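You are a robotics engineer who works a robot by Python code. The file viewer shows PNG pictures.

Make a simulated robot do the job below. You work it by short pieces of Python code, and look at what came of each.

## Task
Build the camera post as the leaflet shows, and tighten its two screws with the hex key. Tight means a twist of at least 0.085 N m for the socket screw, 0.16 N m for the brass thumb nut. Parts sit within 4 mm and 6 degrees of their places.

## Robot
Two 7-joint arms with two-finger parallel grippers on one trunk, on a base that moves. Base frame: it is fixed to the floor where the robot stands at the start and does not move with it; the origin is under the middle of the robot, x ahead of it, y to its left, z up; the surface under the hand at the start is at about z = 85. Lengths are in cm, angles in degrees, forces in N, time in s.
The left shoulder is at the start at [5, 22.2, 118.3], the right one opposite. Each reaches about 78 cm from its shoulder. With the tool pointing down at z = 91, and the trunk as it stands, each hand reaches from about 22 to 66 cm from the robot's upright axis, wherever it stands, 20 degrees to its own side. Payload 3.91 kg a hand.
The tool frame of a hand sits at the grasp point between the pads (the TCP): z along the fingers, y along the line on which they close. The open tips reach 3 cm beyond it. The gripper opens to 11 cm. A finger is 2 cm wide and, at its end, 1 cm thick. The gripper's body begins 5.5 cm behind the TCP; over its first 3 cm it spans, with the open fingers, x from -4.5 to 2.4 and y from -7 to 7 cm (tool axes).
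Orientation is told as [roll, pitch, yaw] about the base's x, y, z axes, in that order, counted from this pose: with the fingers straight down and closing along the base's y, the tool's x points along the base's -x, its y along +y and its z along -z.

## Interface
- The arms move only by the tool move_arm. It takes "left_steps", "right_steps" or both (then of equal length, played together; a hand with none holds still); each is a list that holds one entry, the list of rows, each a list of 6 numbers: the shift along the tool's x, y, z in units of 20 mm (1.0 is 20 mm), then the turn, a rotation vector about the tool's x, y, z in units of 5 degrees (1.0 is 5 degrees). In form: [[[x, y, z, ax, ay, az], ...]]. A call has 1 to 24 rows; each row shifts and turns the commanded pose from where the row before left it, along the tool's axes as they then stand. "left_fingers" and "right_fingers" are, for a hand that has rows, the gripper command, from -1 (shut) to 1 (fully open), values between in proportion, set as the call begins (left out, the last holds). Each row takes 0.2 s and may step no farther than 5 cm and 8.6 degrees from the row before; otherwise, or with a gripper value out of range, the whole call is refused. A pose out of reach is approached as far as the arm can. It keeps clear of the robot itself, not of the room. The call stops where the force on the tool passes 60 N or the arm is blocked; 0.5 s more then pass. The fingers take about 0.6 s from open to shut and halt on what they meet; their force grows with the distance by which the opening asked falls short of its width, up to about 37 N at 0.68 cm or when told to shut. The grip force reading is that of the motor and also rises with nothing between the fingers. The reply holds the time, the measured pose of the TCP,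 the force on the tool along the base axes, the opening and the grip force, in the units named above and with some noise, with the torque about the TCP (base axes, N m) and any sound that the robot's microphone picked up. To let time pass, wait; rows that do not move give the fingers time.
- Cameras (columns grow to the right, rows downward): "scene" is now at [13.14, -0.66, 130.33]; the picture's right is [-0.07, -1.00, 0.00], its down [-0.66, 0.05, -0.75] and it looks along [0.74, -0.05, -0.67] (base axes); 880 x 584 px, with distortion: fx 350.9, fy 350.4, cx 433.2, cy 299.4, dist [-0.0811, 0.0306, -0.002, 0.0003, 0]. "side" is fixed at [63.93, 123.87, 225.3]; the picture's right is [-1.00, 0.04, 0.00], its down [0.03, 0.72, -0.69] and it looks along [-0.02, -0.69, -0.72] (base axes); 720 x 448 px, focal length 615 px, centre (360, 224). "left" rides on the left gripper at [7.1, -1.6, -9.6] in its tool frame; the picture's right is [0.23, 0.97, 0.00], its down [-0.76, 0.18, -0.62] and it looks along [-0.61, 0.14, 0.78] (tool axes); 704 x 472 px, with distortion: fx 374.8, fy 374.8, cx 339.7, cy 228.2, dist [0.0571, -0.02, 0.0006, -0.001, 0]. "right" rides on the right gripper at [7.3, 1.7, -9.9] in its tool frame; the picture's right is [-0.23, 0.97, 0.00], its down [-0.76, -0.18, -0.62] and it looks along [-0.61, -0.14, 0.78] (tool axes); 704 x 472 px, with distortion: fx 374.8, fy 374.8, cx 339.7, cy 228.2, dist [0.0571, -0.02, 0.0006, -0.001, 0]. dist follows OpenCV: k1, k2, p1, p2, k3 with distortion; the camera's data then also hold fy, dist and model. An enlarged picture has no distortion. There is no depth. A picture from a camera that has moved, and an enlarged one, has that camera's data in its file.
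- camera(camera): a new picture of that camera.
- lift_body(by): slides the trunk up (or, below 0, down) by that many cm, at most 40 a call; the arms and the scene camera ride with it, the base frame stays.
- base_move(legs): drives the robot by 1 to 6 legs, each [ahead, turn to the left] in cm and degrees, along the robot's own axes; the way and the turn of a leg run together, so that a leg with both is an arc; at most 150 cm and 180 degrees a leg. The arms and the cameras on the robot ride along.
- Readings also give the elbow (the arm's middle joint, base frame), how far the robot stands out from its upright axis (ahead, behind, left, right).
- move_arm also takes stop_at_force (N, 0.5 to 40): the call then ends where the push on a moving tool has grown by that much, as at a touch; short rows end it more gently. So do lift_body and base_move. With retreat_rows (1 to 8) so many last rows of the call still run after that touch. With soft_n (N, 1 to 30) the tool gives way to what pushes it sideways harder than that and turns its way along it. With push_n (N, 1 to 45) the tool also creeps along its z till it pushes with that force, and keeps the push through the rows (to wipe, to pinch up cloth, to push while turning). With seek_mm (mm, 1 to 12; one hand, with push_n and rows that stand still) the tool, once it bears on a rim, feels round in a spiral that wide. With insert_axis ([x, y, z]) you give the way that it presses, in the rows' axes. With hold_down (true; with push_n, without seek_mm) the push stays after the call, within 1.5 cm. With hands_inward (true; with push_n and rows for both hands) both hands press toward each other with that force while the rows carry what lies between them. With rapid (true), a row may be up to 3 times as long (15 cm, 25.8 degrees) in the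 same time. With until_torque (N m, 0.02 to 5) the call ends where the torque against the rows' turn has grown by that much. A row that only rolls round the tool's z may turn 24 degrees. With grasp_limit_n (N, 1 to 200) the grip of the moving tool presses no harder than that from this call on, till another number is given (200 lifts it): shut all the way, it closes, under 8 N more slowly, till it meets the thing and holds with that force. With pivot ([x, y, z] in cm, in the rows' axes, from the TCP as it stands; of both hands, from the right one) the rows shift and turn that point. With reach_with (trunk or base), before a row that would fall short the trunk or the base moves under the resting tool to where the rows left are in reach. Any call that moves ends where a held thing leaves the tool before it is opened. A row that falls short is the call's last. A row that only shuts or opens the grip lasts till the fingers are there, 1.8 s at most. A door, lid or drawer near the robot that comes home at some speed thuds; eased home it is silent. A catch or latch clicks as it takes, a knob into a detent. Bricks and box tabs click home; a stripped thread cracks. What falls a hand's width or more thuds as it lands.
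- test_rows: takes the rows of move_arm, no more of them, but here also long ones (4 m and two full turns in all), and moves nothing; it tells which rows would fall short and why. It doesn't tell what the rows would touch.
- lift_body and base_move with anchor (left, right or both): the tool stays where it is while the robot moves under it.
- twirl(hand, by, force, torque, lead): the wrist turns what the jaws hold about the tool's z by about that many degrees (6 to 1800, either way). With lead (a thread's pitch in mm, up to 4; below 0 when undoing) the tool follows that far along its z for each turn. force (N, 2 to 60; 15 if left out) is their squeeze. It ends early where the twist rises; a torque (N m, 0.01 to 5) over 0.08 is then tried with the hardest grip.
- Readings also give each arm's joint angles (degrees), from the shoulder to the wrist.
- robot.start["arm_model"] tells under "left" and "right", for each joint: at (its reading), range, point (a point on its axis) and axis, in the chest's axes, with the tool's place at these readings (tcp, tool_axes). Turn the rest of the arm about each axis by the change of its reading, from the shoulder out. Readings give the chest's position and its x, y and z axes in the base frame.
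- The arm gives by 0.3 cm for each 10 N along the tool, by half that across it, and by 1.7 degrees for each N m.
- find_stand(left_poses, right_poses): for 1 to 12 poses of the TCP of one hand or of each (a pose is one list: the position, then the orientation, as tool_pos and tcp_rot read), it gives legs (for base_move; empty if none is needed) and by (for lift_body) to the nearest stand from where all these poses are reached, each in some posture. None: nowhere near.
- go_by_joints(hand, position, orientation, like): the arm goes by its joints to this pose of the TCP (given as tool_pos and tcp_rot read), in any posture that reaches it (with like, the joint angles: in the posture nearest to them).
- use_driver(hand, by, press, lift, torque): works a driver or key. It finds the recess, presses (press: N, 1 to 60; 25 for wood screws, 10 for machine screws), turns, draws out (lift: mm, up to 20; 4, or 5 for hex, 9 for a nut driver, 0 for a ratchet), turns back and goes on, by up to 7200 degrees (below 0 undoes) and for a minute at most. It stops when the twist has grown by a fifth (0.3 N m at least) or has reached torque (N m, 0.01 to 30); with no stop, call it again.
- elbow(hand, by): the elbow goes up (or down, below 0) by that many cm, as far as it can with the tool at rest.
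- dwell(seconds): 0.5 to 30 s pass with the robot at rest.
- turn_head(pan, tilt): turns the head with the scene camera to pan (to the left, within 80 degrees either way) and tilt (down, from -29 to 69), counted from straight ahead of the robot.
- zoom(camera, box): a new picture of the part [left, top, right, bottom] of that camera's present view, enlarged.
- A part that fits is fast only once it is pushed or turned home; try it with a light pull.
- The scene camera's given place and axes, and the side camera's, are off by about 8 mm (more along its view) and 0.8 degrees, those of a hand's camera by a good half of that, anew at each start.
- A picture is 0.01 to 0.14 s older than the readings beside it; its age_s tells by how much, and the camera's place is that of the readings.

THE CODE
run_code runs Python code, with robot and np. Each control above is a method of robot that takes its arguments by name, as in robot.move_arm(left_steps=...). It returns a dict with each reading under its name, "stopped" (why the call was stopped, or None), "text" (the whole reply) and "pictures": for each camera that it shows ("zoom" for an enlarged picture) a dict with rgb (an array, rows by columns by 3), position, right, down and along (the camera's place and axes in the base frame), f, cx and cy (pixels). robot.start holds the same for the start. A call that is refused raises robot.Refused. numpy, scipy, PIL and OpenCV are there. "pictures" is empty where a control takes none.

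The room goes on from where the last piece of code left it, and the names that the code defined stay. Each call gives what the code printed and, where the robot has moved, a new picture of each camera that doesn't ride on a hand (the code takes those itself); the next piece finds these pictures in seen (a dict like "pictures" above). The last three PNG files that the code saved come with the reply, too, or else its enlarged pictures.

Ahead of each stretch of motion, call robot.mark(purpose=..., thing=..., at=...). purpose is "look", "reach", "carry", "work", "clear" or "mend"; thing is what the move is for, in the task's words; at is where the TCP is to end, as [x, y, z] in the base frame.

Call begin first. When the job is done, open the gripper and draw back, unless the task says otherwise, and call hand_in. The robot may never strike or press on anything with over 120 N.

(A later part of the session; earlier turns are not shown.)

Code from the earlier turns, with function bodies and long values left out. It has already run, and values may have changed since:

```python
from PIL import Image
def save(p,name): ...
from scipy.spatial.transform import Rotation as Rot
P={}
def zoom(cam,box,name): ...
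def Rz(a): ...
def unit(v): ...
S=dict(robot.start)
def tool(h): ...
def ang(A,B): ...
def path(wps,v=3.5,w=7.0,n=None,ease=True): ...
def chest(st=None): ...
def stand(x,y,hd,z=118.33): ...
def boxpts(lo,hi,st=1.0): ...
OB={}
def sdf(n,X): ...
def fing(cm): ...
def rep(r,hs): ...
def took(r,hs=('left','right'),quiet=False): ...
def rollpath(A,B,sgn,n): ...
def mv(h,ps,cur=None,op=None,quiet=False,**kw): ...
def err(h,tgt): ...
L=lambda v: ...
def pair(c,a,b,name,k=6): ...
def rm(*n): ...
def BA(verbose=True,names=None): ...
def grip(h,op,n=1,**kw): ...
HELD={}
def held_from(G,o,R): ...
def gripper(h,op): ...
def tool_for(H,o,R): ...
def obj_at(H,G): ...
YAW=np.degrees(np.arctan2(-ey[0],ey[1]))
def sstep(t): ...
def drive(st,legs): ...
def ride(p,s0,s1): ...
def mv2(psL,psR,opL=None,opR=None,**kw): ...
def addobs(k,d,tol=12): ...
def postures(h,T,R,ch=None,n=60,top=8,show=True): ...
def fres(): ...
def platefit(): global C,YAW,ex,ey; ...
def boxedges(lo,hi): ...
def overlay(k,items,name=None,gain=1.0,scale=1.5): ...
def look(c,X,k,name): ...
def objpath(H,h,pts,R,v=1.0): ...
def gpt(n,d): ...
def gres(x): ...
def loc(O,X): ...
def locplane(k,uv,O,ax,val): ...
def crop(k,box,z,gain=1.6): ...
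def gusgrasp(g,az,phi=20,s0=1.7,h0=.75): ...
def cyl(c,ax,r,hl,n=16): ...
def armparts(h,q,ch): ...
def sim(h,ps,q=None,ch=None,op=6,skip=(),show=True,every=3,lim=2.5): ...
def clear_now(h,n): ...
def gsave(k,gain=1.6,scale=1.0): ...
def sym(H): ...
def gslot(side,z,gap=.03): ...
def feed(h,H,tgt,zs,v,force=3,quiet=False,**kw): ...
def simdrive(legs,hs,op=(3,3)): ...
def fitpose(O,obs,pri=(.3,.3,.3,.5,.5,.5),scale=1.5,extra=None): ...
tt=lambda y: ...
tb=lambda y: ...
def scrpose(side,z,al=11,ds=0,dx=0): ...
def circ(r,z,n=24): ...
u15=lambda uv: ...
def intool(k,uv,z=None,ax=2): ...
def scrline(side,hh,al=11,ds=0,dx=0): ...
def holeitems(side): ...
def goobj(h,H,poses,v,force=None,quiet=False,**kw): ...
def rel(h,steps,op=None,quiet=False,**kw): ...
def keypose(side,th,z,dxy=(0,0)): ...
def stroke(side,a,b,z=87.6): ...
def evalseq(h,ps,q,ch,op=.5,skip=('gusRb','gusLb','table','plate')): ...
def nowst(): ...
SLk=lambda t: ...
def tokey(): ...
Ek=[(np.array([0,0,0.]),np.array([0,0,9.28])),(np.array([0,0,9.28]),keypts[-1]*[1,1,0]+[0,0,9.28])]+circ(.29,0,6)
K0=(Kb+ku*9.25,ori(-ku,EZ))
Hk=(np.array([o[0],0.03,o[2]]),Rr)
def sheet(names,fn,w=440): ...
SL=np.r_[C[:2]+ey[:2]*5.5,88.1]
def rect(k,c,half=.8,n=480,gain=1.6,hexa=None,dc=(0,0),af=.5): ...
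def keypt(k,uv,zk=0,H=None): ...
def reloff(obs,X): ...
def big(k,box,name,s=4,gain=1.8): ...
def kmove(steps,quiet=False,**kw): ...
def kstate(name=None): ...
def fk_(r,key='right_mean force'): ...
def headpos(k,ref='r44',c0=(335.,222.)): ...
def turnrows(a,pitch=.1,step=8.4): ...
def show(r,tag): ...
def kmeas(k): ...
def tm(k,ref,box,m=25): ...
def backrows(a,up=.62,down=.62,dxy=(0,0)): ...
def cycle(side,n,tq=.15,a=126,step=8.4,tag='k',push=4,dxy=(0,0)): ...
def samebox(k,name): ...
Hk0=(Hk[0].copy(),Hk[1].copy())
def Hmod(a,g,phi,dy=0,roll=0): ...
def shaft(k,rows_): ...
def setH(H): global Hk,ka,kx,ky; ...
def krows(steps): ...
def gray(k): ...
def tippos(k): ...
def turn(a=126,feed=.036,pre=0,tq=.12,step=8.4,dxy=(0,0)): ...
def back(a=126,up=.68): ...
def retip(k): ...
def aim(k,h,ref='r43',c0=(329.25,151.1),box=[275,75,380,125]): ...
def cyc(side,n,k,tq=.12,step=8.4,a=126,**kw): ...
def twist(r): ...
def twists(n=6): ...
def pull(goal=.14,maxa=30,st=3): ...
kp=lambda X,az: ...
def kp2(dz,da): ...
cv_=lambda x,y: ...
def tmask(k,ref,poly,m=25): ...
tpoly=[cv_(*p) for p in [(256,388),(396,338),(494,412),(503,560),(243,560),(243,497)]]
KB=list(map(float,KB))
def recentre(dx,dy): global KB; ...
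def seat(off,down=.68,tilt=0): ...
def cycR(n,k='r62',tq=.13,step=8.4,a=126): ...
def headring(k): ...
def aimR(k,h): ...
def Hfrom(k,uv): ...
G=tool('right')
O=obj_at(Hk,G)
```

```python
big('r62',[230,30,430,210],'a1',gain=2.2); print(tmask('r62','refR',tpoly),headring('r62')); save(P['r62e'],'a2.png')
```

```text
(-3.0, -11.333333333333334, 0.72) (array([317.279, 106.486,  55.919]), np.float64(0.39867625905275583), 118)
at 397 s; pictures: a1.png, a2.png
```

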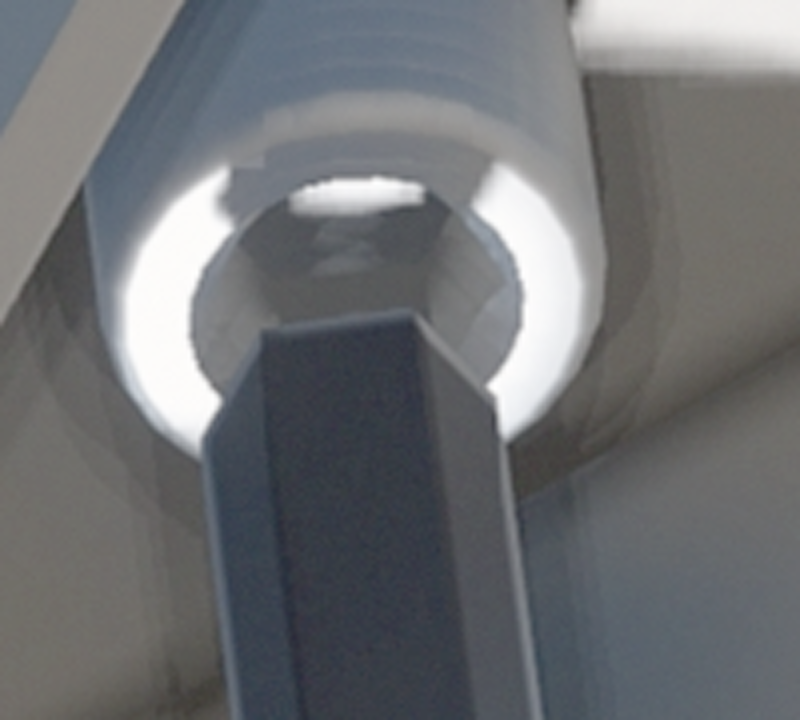

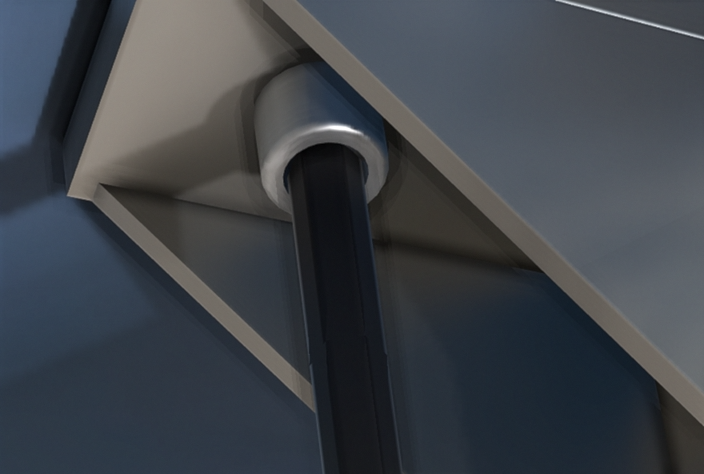

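```python
P['refR']=P['r62']; TC=(317.1,134.6); tpoly=[cv_(*p) for p in [(258,325),(417,306),(495,395),(512,540),(214,540),(206,440)]]
def aimR(k,h):
    dx,dy,st=tmask(k,'refR',tpoly); uv=(TC[0]+dx,TC[1]+dy); Hn,f=Hfrom(k,uv)
    if st>.6: setH(Hn)
    c,e,n=headring(k); off=keypt(k,c[:2],-h)[:2]-keypt(k,uv,0)[:2]
    print('aim off',off.round(3),'ring',c.round(1),round(e,2),n,'tipmatch',st,'creep',round(f,2)); return off,(st+.1 if e<.8 and n>40 and 52<c[2]<58.5 else 0)
recentre(-4,-12); zoom('right',KB,'r62')
r=cycR(1,tq=.12,step=8.4)
if r and not r['stopped']: r=cycR(3,tq=.1,step=5.3)
print(r and r['stopped'], kstate()[1]-YAW+90)
zoom('right',[200,0,480,240],'r65w')
```

```text
aim off [-0.092 -0.019] ring [321.  117.6  56.1] 0.43 120 tipmatch 1.0 creep 5.55
tilt [0.7  0.38]
seat stop  Fk [ 0.5 -0.   0.6] Mz -0.06 t 398.1 op 0.47
turn stop  Fk [-1.  -2.6 -0.5] Mz 0.06 t 401.5 op 0.46
14 [137.7 299.  317. ] [131.9 299.  318. ] [  82.   72. -102.   98.  -70.   42.  137.]
aim off [-0.234  0.079] ring [303.  108.6  56.1] 0.38 100 tipmatch 0.93 creep 6.1
tilt [0.93 0.33]
seat stop  Fk [-1.1  0.2  0.2] Mz 0.02 t 406.4 op 0.46
turn stop  Fk [ 0.7 -1.9 -1.8] Mz 0.05 t 411.6 op 0.44
15 [139.5 300.  319. ] [126. 303. 321.] [  82.   72. -102.   98.  -69.   41.  136.]
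aim off [-0.221 -0.076] ring [324.   96.2  56.2] 0.56 102 tipmatch 0.76 creep 6.72
tilt [1.5  0.29]
seat stop  Fk [-0.6  1.1  0.5] Mz -0.01 t 416.4 op 0.44
turn stop stopped in row 6 (right hand): the torque grew by the amount Fk [-0.5 -0.1 -0.1] Mz 0.01 t 418.2 op 0.44
16 [139.3 300.  319. ] [140.5 301.  320. ] [ 80.  30. -97.  36. -66. 108.  32.]
stopped in row 6 (right hand): the torque grew by the amount asked; the commanded pose is now the measured one 42.63733728517198
at 418 s; pictures: scene, side, r62s.png, r62e.png, r65w.png
```

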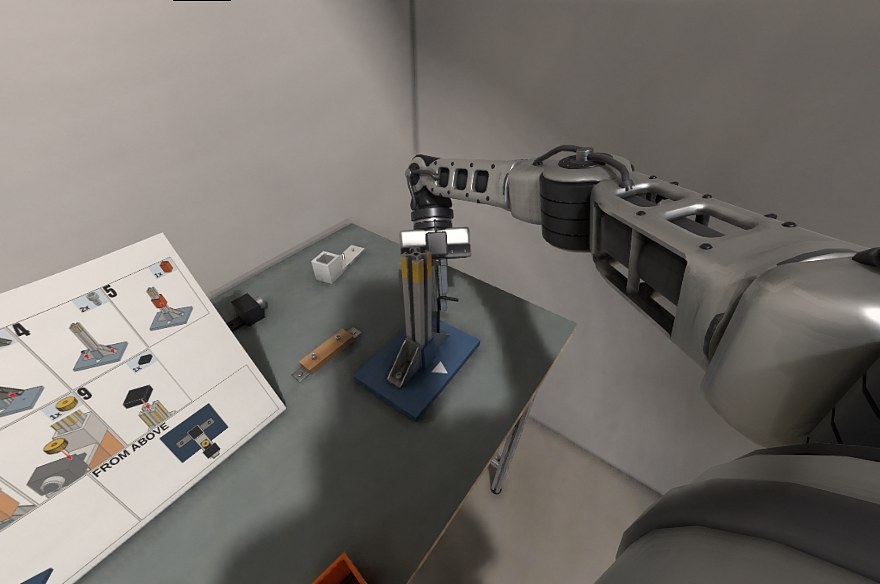

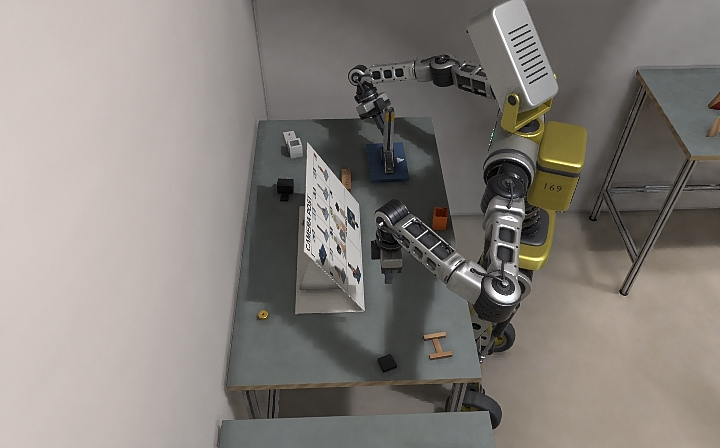

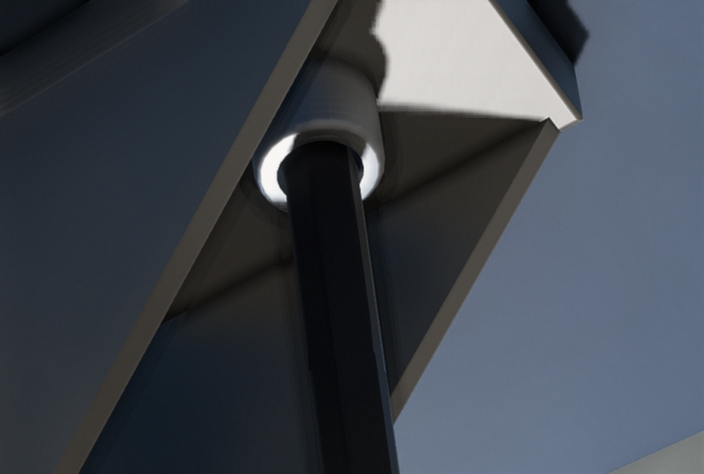

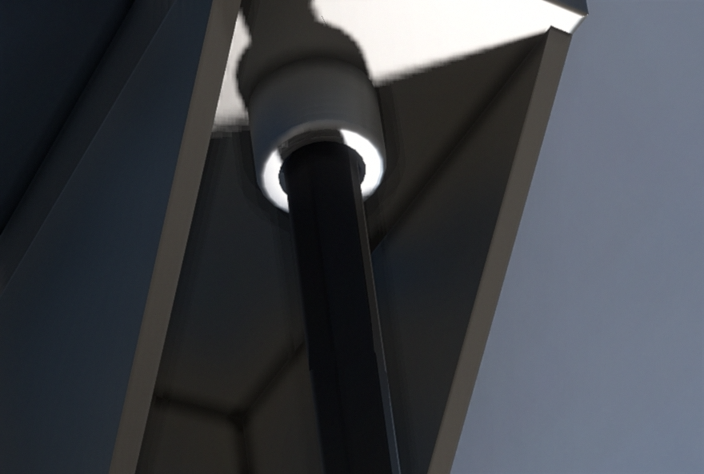

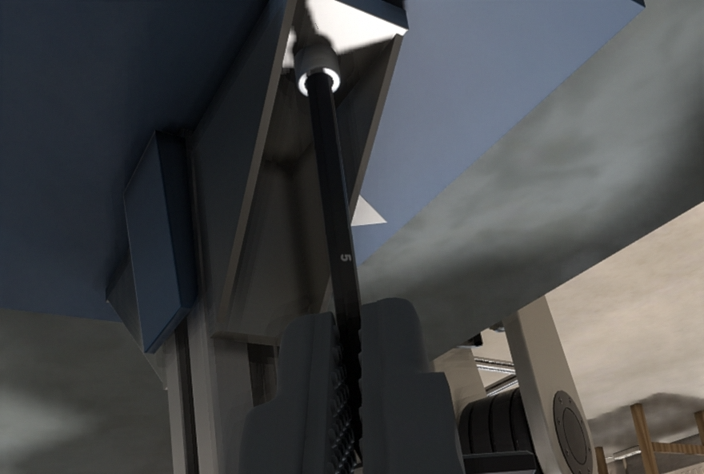

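```python
r=pull(maxa=18)
zoom('right',[200,10,480,270],'r66w'); zoom('right',KB,'r66'); print(kmeas('r66'),kstate()[1]-YAW+90, clear_now('right','post'))
```

```text
3 twist 0.076 M [0.04, -0.02, 0.08] Fk [ 0.2 -0.3 -0.3] op 0.44 None
6 twist 0.127 M [-0.04, -0.02, 0.12] Fk [0.  0.5 0.5] op 0.44 None
9 twist 0.066 M [0.01, 0.0, 0.06] Fk [ 0.2  0.5 -0.4] op 0.44 None
12 twist 0.135 M [-0.01, -0.05, 0.12] Fk [ 0.3  1.1 -0.4] op 0.44 None
15 twist 0.072 M [0.08, -0.28, 0.06] Fk [ 1.   1.  -0.2] op 0.43 None
18 twist 0.126 M [-0.13, 0.28, 0.14] Fk [ 0.3 -1.   1.4] op 0.43 None
[np.float64(144.6), 297, 318] 24.461258564643956 9.963476865902816
at 422 s; pictures: scene, side, r66w.png, r66.png
```

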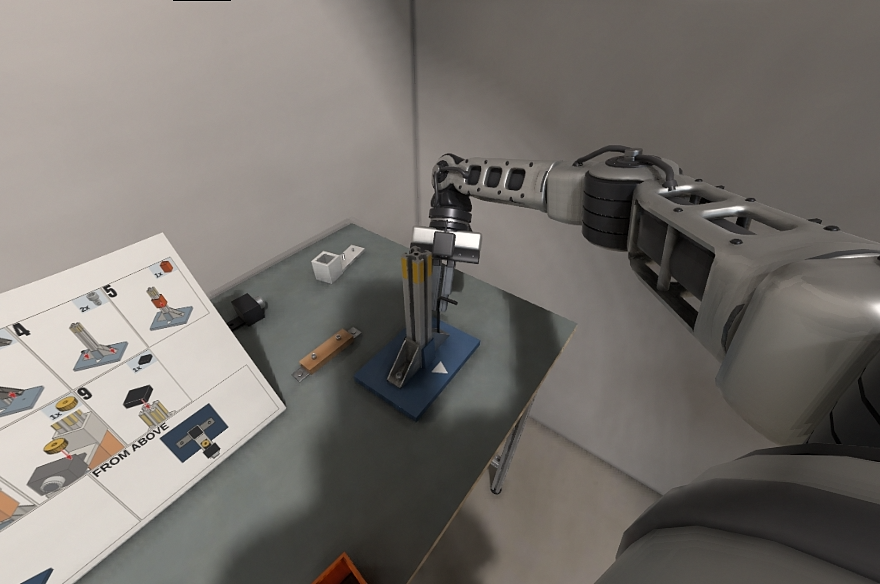

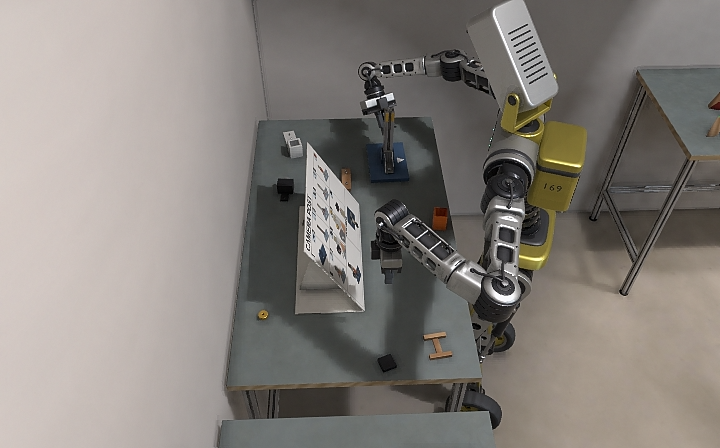

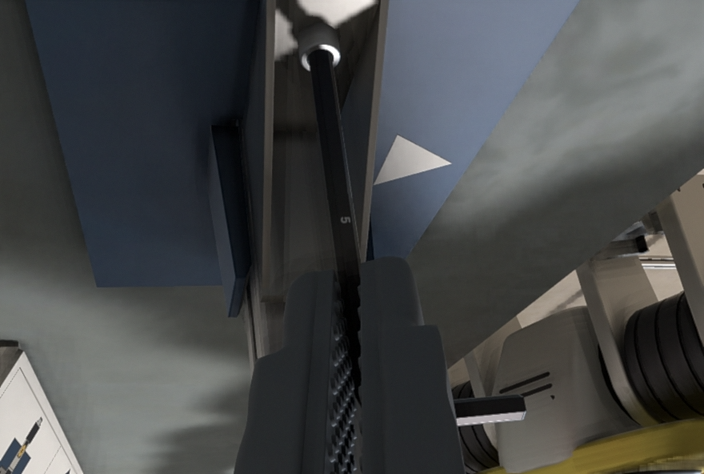

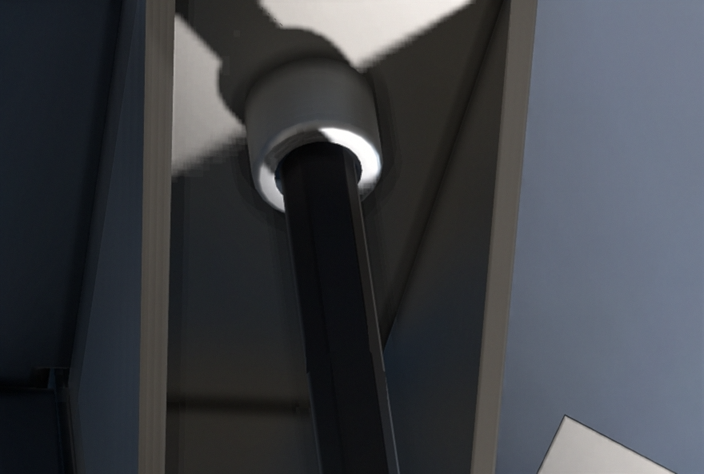

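```python
def pull(goal=.15,maxa=30,st=3):
    tot=0; last=0
    while tot<maxa:
        r=kmove([(0,0,-.001,-st/2)]*2,until_torque=.22,quiet=True); tot+=st; tw=twist(r)
        print(tot,'twist %.3f'%tw,'M',r['right_ft_torque'],'Fk',fk_(r),'op',r['right_opening'],r['stopped'],[v for k,v in r.items() if 'sound' in k or 'heard' in k])
        if r['stopped'] or (tw+last)/2>=goal or tw>.22 or np.linalg.norm(fk_(r)[:2])>6: break
        last=tw
    return r
r=pull(maxa=18)
zoom('right',[200,10,480,270],'r67w'); zoom('right',KB,'r67'); print(kmeas('r67'),kstate()[1]-YAW+90)
print('short arm',tm('r67w','r66w',[490,388,535,430],20),'label',tm('r67w','r66w',[337,212,353,228],10))
```

```text
3 twist 0.135 M [-0.14, 0.14, 0.14] Fk [ 1.6 -0.3 -0.7] op 0.44 None []
6 twist 0.099 M [-0.13, 0.15, 0.12] Fk [ 0.9 -1.5 -1.7] op 0.46 None []
9 twist 0.120 M [-0.05, 0.1, 0.14] Fk [-0.7 -1.5 -1.7] op 0.47 None []
12 twist 0.108 M [-0.1, 0.17, 0.14] Fk [ 0.5 -2.4  0.3] op 0.47 None []
15 twist 0.127 M [-0.15, 0.14, 0.16] Fk [ 2.9 -2.3 -0.5] op 0.47 None []
18 twist 0.114 M [-0.14, 0.16, 0.14] Fk [ 1.  -1.9  0.8] op 0.47 None []
[np.float64(144.7), 297, 317] 6.657956497308376
short arm (4.75, -3.5, 0.83) label (-1.5, 0.5, 0.97)
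at 426 s; pictures: scene, side, r67w.png, r67.png
```

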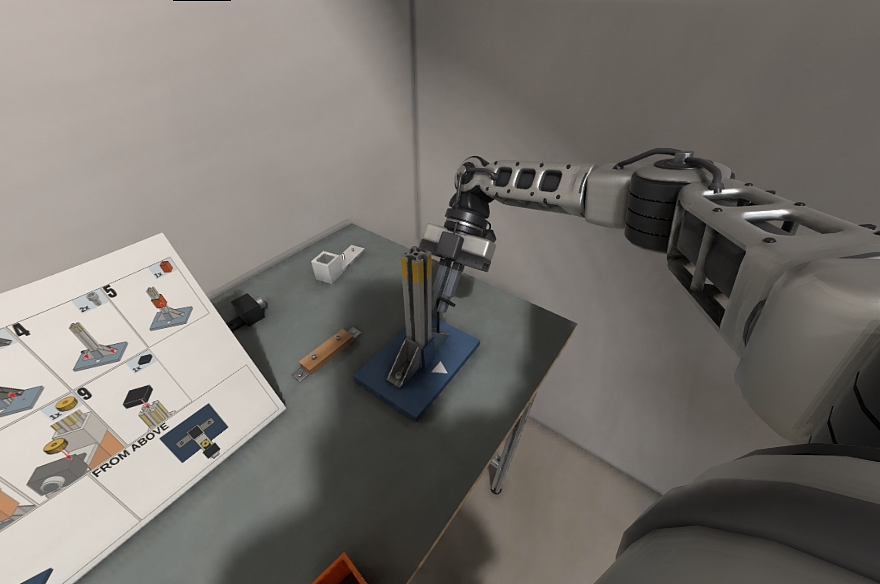

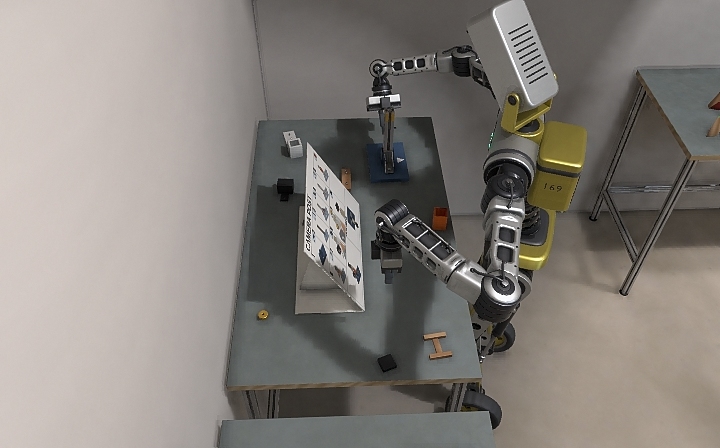

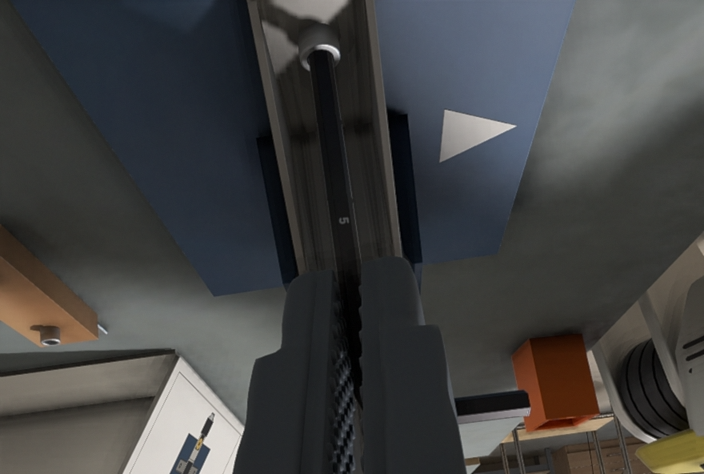

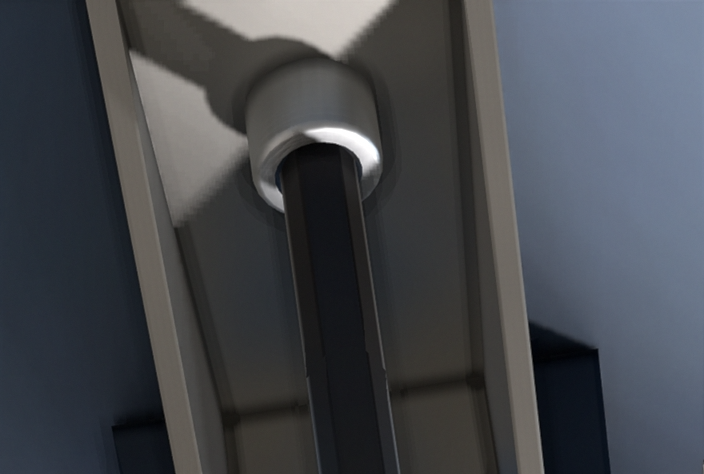

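```python
def uvmain(k,uv): p=P[k]; return ((uv[0]-p['cx'])/p['f']*374.8,(uv[1]-p['cy'])/p['f']*374.8)
print(np.round(uvmain('r65w',(345.7,257.5)),2),np.round(uvmain('r66w',(345,220)),2))
r=pull(goal=.15,maxa=20,st=5); print(r['text'][-420:])
zoom('right',[200,10,480,270],'r68w'); zoom('right',KB,'r68'); print(kmeas('r68'),kstate()[1]-YAW+90)
print('short arm',tm('r68w','r66w',[490,388,535,430],20),'label',tm('r68w','r66w',[337,212,353,228],10))
Image.fromarray(np.hstack([crop(k,[260,200,420,420],2,2.6) for k in ['r62s','r62e','r66','r67','r68']])).save('a1.png')
```

```text
[ -2.64 -95.93] [ -3.31 -95.65]
5 twist 0.098 M [-0.07, 0.18, 0.13] Fk [ 0.4 -2.3 -0.5] op 0.47 None []
10 twist 0.069 M [-0.08, 0.2, 0.1] Fk [ 1.4 -2.3 -0.1] op 0.48 None []
15 twist 0.051 M [-0.07, 0.16, 0.09] Fk [ 1.5 -2.8 -0.4] op 0.48 None []
20 twist 0.024 M [-0.13, 0.19, 0.07] Fk [ 2.4 -3.4 -0.4] op 0.47 None []
.9, -54.6, 75.4, 85.0]
right_elbow: [18.06, -50.36, 118.52]
right joints allow a turn about the tool's z of: [90.0, -260.0]
trunk travel left (down, up): [-47.2, 1.1]
robot x, y, heading: [12.85, 0.21, -20.0]
stands out: [54.6, 29.3, 57.9, 52.2]
chest position: [13.09, 0.43, 122.97]
chest axes: [[0.9403, -0.3402, 0.0004], [0.3402, 0.9403, 0.0002], [-0.0004, -0.0001, 1.0]]
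head pan, tilt: [-32.1, 41.9]
stops so far: 1
[np.float64(143.9), 307, 326] -13.383287848857123
short arm (8.5, -3.75, 0.74) label (-4.75, 2.25, 0.88)
at 429 s; pictures: scene, side, r68w.png, r68.png, a1.png
```

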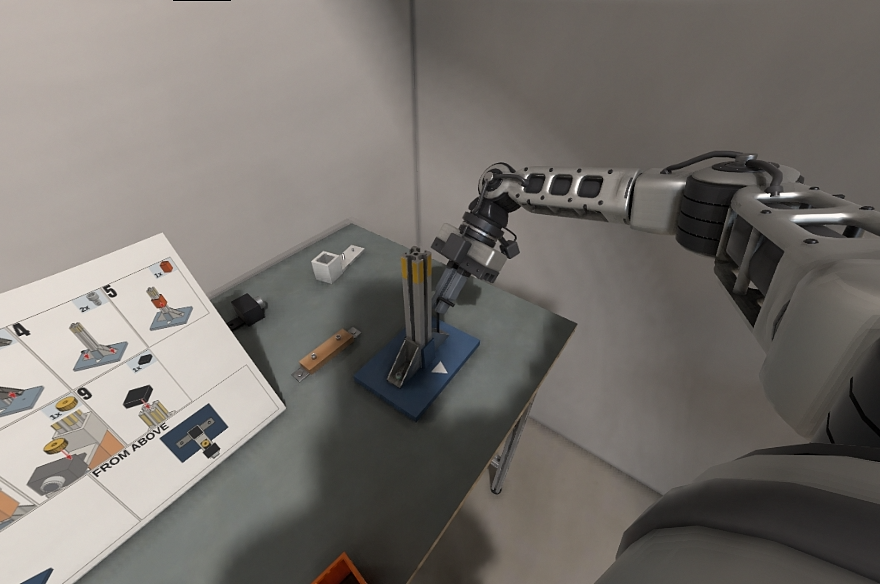

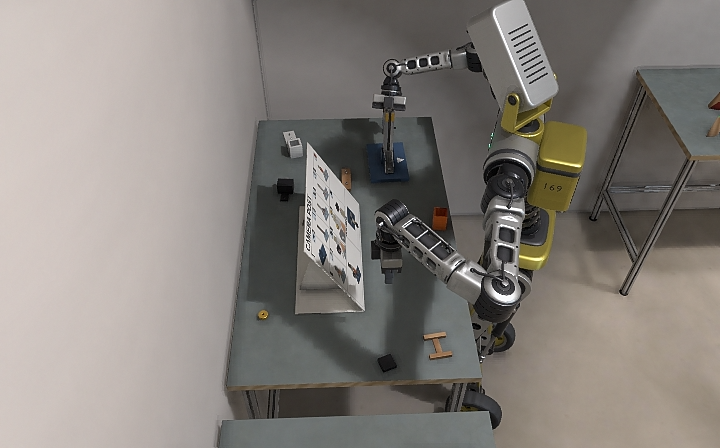

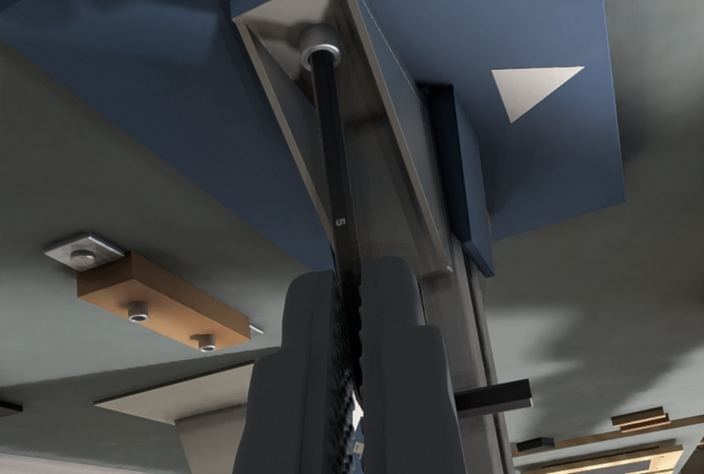

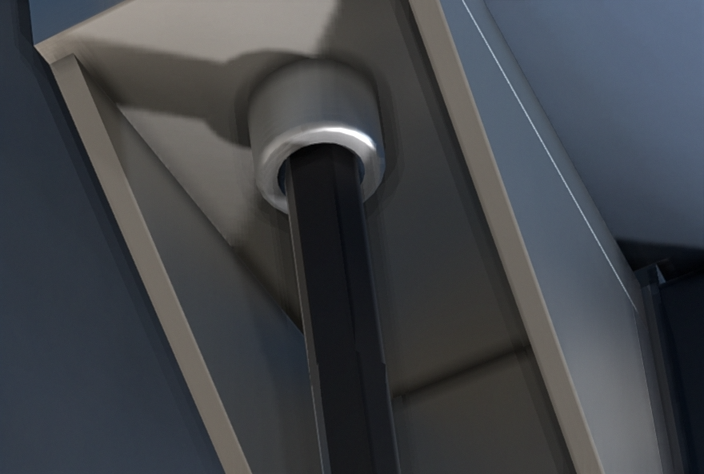

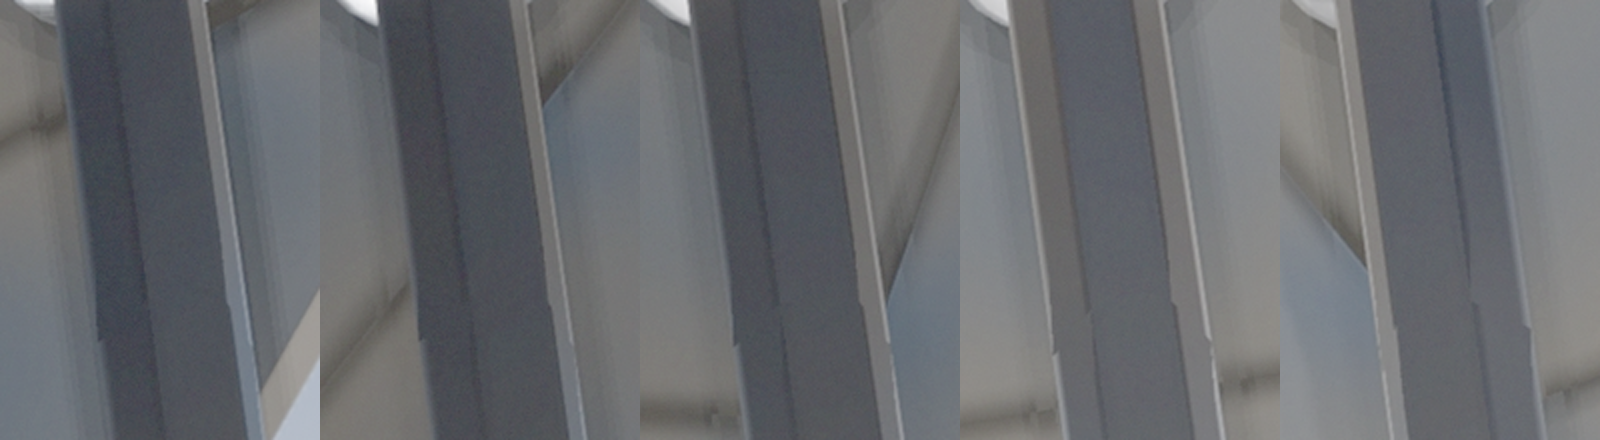

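```python
r=kmove([(.05,-.07,0,-2.5)]+[(0,0,0,-2.5)]*11,until_torque=.11,quiet=True); print(r['stopped'],twist(r),fk_(r),r['right_opening'],kstate()[1]-YAW+90)
zoom('right',[200,10,480,270],'r69w'); zoom('right',KB,'r69')
print('short arm',tm('r69w','r68w',[490,375,540,420],20),'label',tm('r69w','r68w',[332,214,349,230],10))
Image.fromarray(np.hstack([crop(k,[260,200,420,420],2,2.6) for k in ['r67','r68','r69']])).save('a1.png')
```

```text
stopped in row 9 (right hand): the torque grew by the amount asked; the commanded pose is now the measured one 0.02430067350571578 [ 0.7 -1.1  0.6] 0.47 -32.105285803272494
short arm (-13.25, -1.5, 0.83) label (-1.75, 0.75, 0.93)
at 432 s; pictures: scene, side, r69w.png, r69.png, a1.png
```

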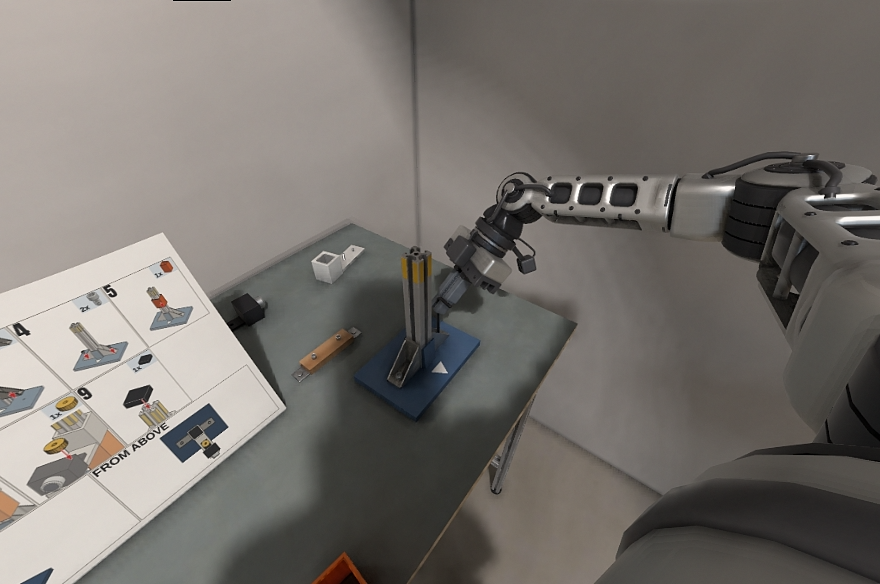

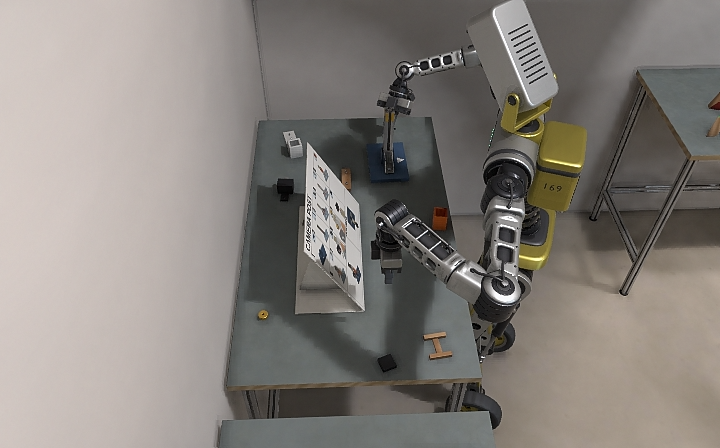

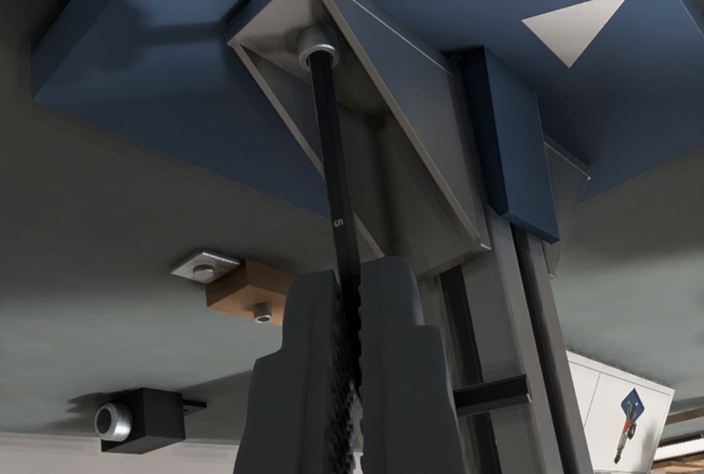

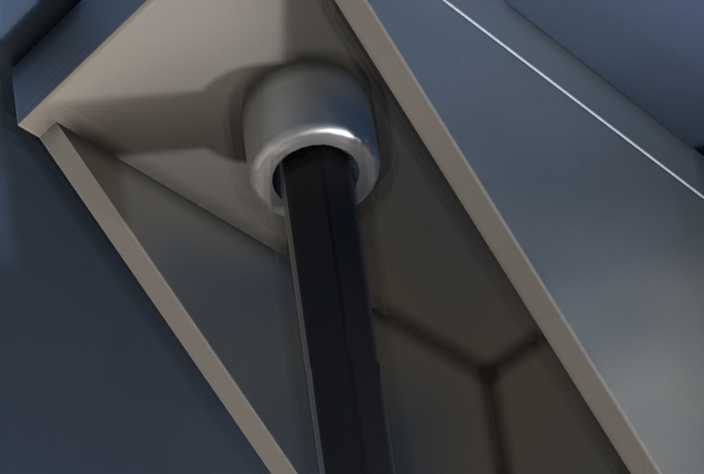

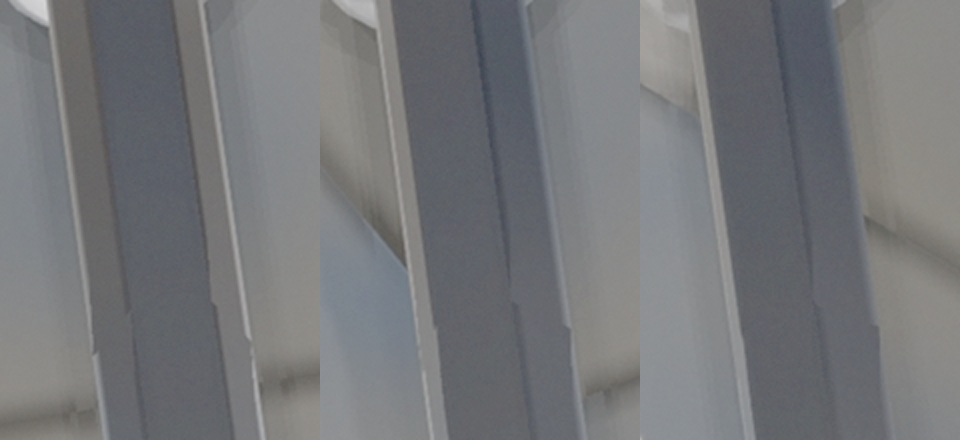

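```python
r=pull(goal=.14,maxa=6,st=3)
zoom('right',KB,'r70'); look('side',SL+[0,0,1],14,'d70'); print('arrow',tm('d70','d43',[450,100,580,195]),tm('d70','d43',[70,400,140,446]))
Image.fromarray(np.hstack([crop(k,[260,200,420,420],2,2.6) for k in ['r69','r70']])).save('a1.png')
```

```text
3 twist 0.147 M [-0.04, -0.08, 0.16] Fk [-0.3 -0.9 -0.3] op 0.47 None []
6 twist 0.137 M [-0.04, -0.05, 0.14] Fk [-0.7 -0.3  0.3] op 0.47 None []
arrow (0.0, 0.0, 1.0) (0.0, 0.75, 0.98)
at 434 s; pictures: scene, side, r70.png, d70.png, a1.png
```

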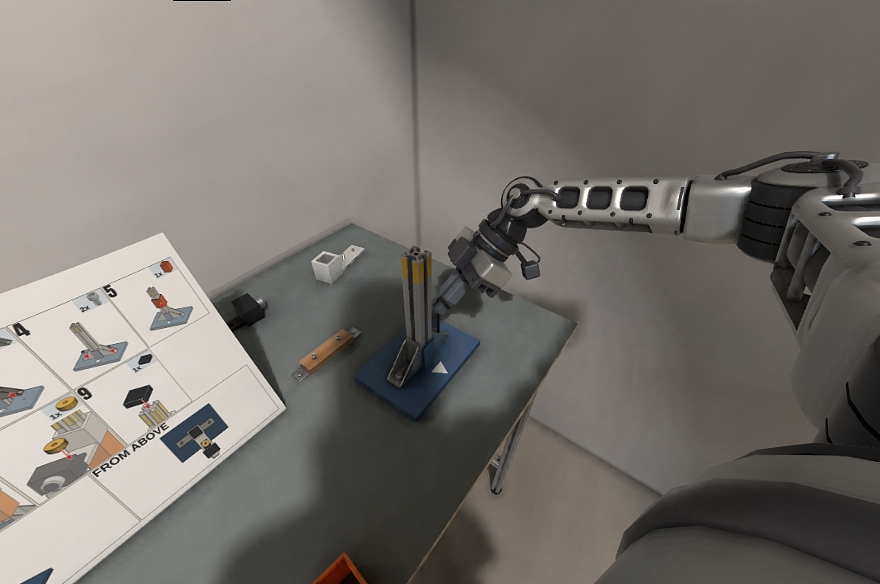

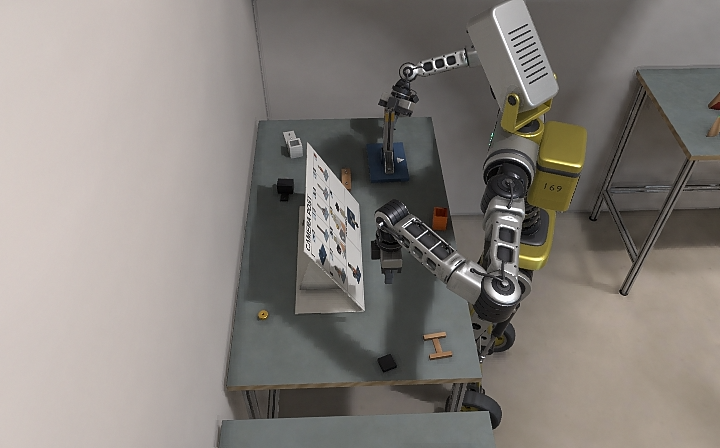

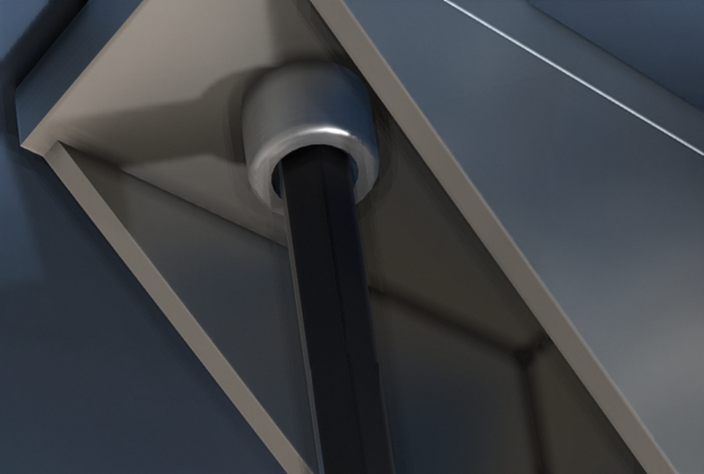

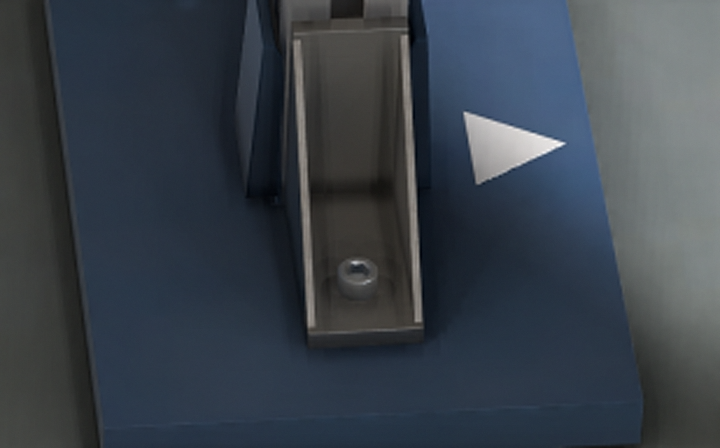

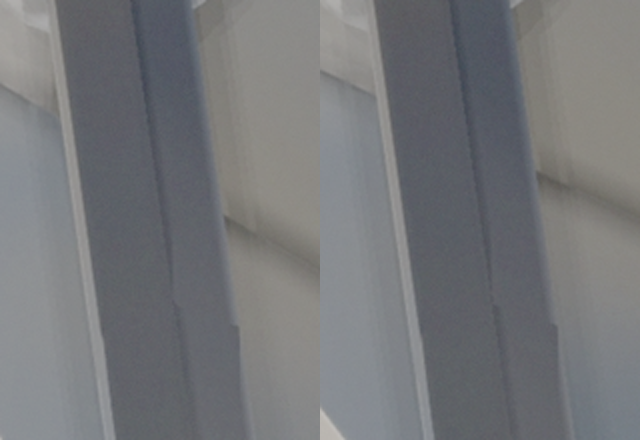

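```python
sheet(['l_key','l4_key','r33','r34','r35','d34'],'a1.png',w=520)
for n in ['bar1','bar2','xbar']: print(n,OB[n])
print(np.round(S['right_joint angles']),S['chest position'],Hk, HELD['right'].shape)
```

```text
bar1 (array([40.15, 33.55, 85.55]), array([3.  , 0.58, 0.55]), array([[ 0.991, -0.136,  0.   ],
       [ 0.136,  0.991,  0.   ],
       [ 0.   ,  0.   ,  1.   ]]))
bar2 (array([39.3 , 39.45, 85.55]), array([3.  , 0.58, 0.55]), array([[ 0.991, -0.136,  0.   ],
       [ 0.136,  0.991,  0.   ],
       [ 0.   ,  0.   ,  1.   ]]))
xbar (array([39.65, 36.5 , 85.22]), array([0.78, 2.5 , 0.23]), array([[ 0.991, -0.136,  0.   ],
       [ 0.136,  0.991,  0.   ],
       [ 0.   ,  0.   ,  1.   ]]))
[ 74.  68. -91.  87. -58.  55. 110.] [13.12, 0.44, 122.97] (array([4.336, 0.095, 7.822]), array([[ 0.793,  0.   , -0.609],
       [ 0.   , -1.   ,  0.   ],
       [-0.609,  0.   , -0.793]])) (28, 3)
at 434 s; pictures: a1.png
```

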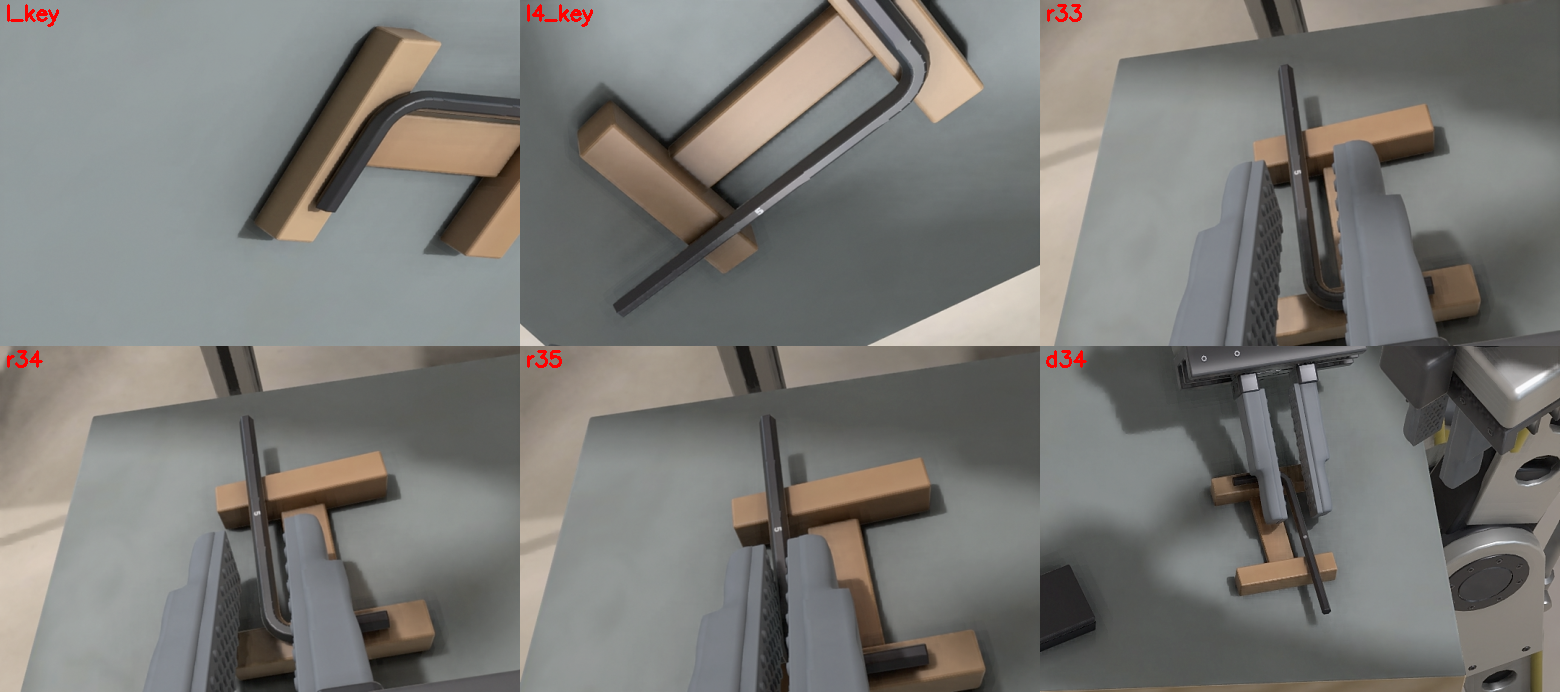

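```python
HELD['right']=np.array([Hk[0]+Hk[1]@p for p in np.vstack([np.linspace([0,0,0],[0,0,9.3],20),np.linspace([0,0,9.3],Rz(17)@np.array([0,-3.4,9.3]),8)])])
cur=tool('right'); O=obj_at(Hk,cur); stW=nowst(); stK2=drive(stW,[[0,30]]); chK=stand(*stK2,chest()[0][2])
Gf=tool_for(Hk,K0[0]+[-.5,0,0],K0[1]); print(Gf, ang(cur[1],Gf[1]))
midK=(np.r_[stK2[:2],0]+Rz(stK2[2])@np.array([34,8,100.]),Rz(-15)@Gf[1]); midW=ride(midK,stK2,stW); print(midW[0],ang(cur[1],midW[1]))
def roll(R,a): return R@Rz(a)
def zlerp(Ra,Rb,f,total):
    "swing z from a to b, and spread the roll; total picks the roll's direction"
    ax=np.cross(Ra[:,2],Rb[:,2]); an=np.arctan2(np.linalg.norm(ax),Ra[:,2]@Rb[:,2]); ax=unit(ax); Rs=Rot.from_rotvec(ax*an).as_matrix()@Ra
    d=Rs.T@Rb; a=np.degrees(np.arctan2(d[1,0],d[0,0])); a=a+360*round((total-a)/360)
    return Rot.from_rotvec(ax*an*f).as_matrix()@Ra@Rz(a*f),a
pre=[kp2(.05,4),kp2(.45,4),kp2(1.3,4)]
for tot in (-180,180):
    print(tot,zlerp(pre[-1][1],midW[1],1,tot)[1])
    Z=lambda f:zlerp(pre[-1][1],midW[1],f,tot)[0]
    wpB=[pre[-1],(pre[-1][0]+[-1.5,-.8,3.2],Z(.03)),(np.array([39.5,-43,103.]),Z(.2)),(np.array([36.5,-33,103.]),Z(.45)),(np.array([40,-18,102.]),Z(.75)),midW]
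    psB=path(wpB,v=4,w=8); print(len(psB)); qB=sim('right',psB,op=.5,every=4,skip=('plate',),lim=3.5)
```

```text
(array([37.932, 33.874, 87.771]), array([[-0.084,  0.99 , -0.109],
       [ 0.603,  0.138,  0.786],
       [ 0.793,  0.   , -0.609]])) 149.63896870476736
[ 47.814  -3.603 100.   ] 179.1093988642895
-180 -176.2668400435537
24
0 [ 46.4 -44.8  99.5] [ 77.  70. -89.  88. -57.  62. 104.] elb [ 12. -52. 120.] err 0.00
4 [ 39.7 -43.2 103. ] [ 76.  85. -86. 104. -55.  62.  76.] elb [  4. -51. 122.] err 0.00
8 [ 36.9 -36.8 103. ] [ 74.  91. -87. 121. -58.  52.  51.] elb [  1. -51. 123.] err 0.00
12 [ 37.  -28.4 102.9] [ 72.  87. -88. 134. -73.  40.  39.] elb [  3. -51. 122.] err 0.00
16 [ 39.6 -19.2 102.1] [  71.   70.  -91.  139. -105.   34.   44.] elb [ 12. -52. 119.] err 0.00
20 [ 44.2  -9.2 100.9] [  69.   44.  -93.  133. -134.   40.   44.] elb [ 24. -47. 115.] err 0.00
23 [ 47.8  -3.6 100. ] [  71.   30.  -95.  123. -140.   40.   36.] elb [ 30. -43. 114.] err 0.00
close: {('fing', 'post'): (2.82, 0), ('held', 'gusR'): (2.17, 0), ('held', 'gusRb'): (1.58, 0)} joint margin (5, 4, 15)
180 183.7331599564463
25
0 [ 46.4 -44.8  99.5] [ 77.  70. -89.  88. -57.  62. 110.] elb [ 12. -52. 120.] err 0.00
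4 [ 39.9 -43.3 103. ] [ 80.  85. -90. 104. -55.  62. 142.] elb [  5. -51. 122.] err 0.00
8 [ 37.1 -37.5 103. ] [-11.  99.  -7. 119. -47.  46. 172.] elb [  3. -51. 127.] err 0.00
12 [ 36.8 -29.5 102.9] [-27. 126.  -6. 132.   2.  19. 165.] elb [ 11. -48. 137.] err 0.00
16 [ 39.1 -20.9 102.3] [-49. 128.  20. 139.  43.  -1. 163.] elb [ 17. -49. 134.] err 0.00
18 [ 40.6 -16.3 101.8] [-66. 126.  47. 139.  47. -17. 172.] elb [ 19. -50. 129.] err 5.81
19 [ 41.7 -13.9 101.6] [-66. 128.  60. 141.  45. -27. 172.] elb [ 20. -49. 130.] err 17.72
20 [ 42.9 -11.5 101.2] [-66. 134.  70. 142.  43. -38. 172.] elb [ 23. -48. 131.] err 27.63
21 [ 44.4  -9.  100.9] [-66. 142.  78. 141.  43. -49. 172.] elb [ 26. -46. 133.] err 35.46
22 [ 46.   -6.4 100.5] [-66. 147.  84. 139.  46. -60. 172.] elb [ 28. -44. 133.] err 41.76
23 [ 47.2  -4.5 100.2] [-66. 147.  88. 137.  50. -65. 172.] elb [ 28. -44. 134.] err 45.63
24 [ 47.8  -3.6 100. ] [-66. 147.  90. 135.  51. -67. 172.] elb [ 28. -44. 134.] err 47.28
close: {('fing', 'post'): (2.79, 0), ('held', 'gusR'): (1.92, 0), ('held', 'gusRb'): (1.58, 0)} joint margin (0, 1, 18)
at 434 s; pictures: none, as the robot has not moved
```

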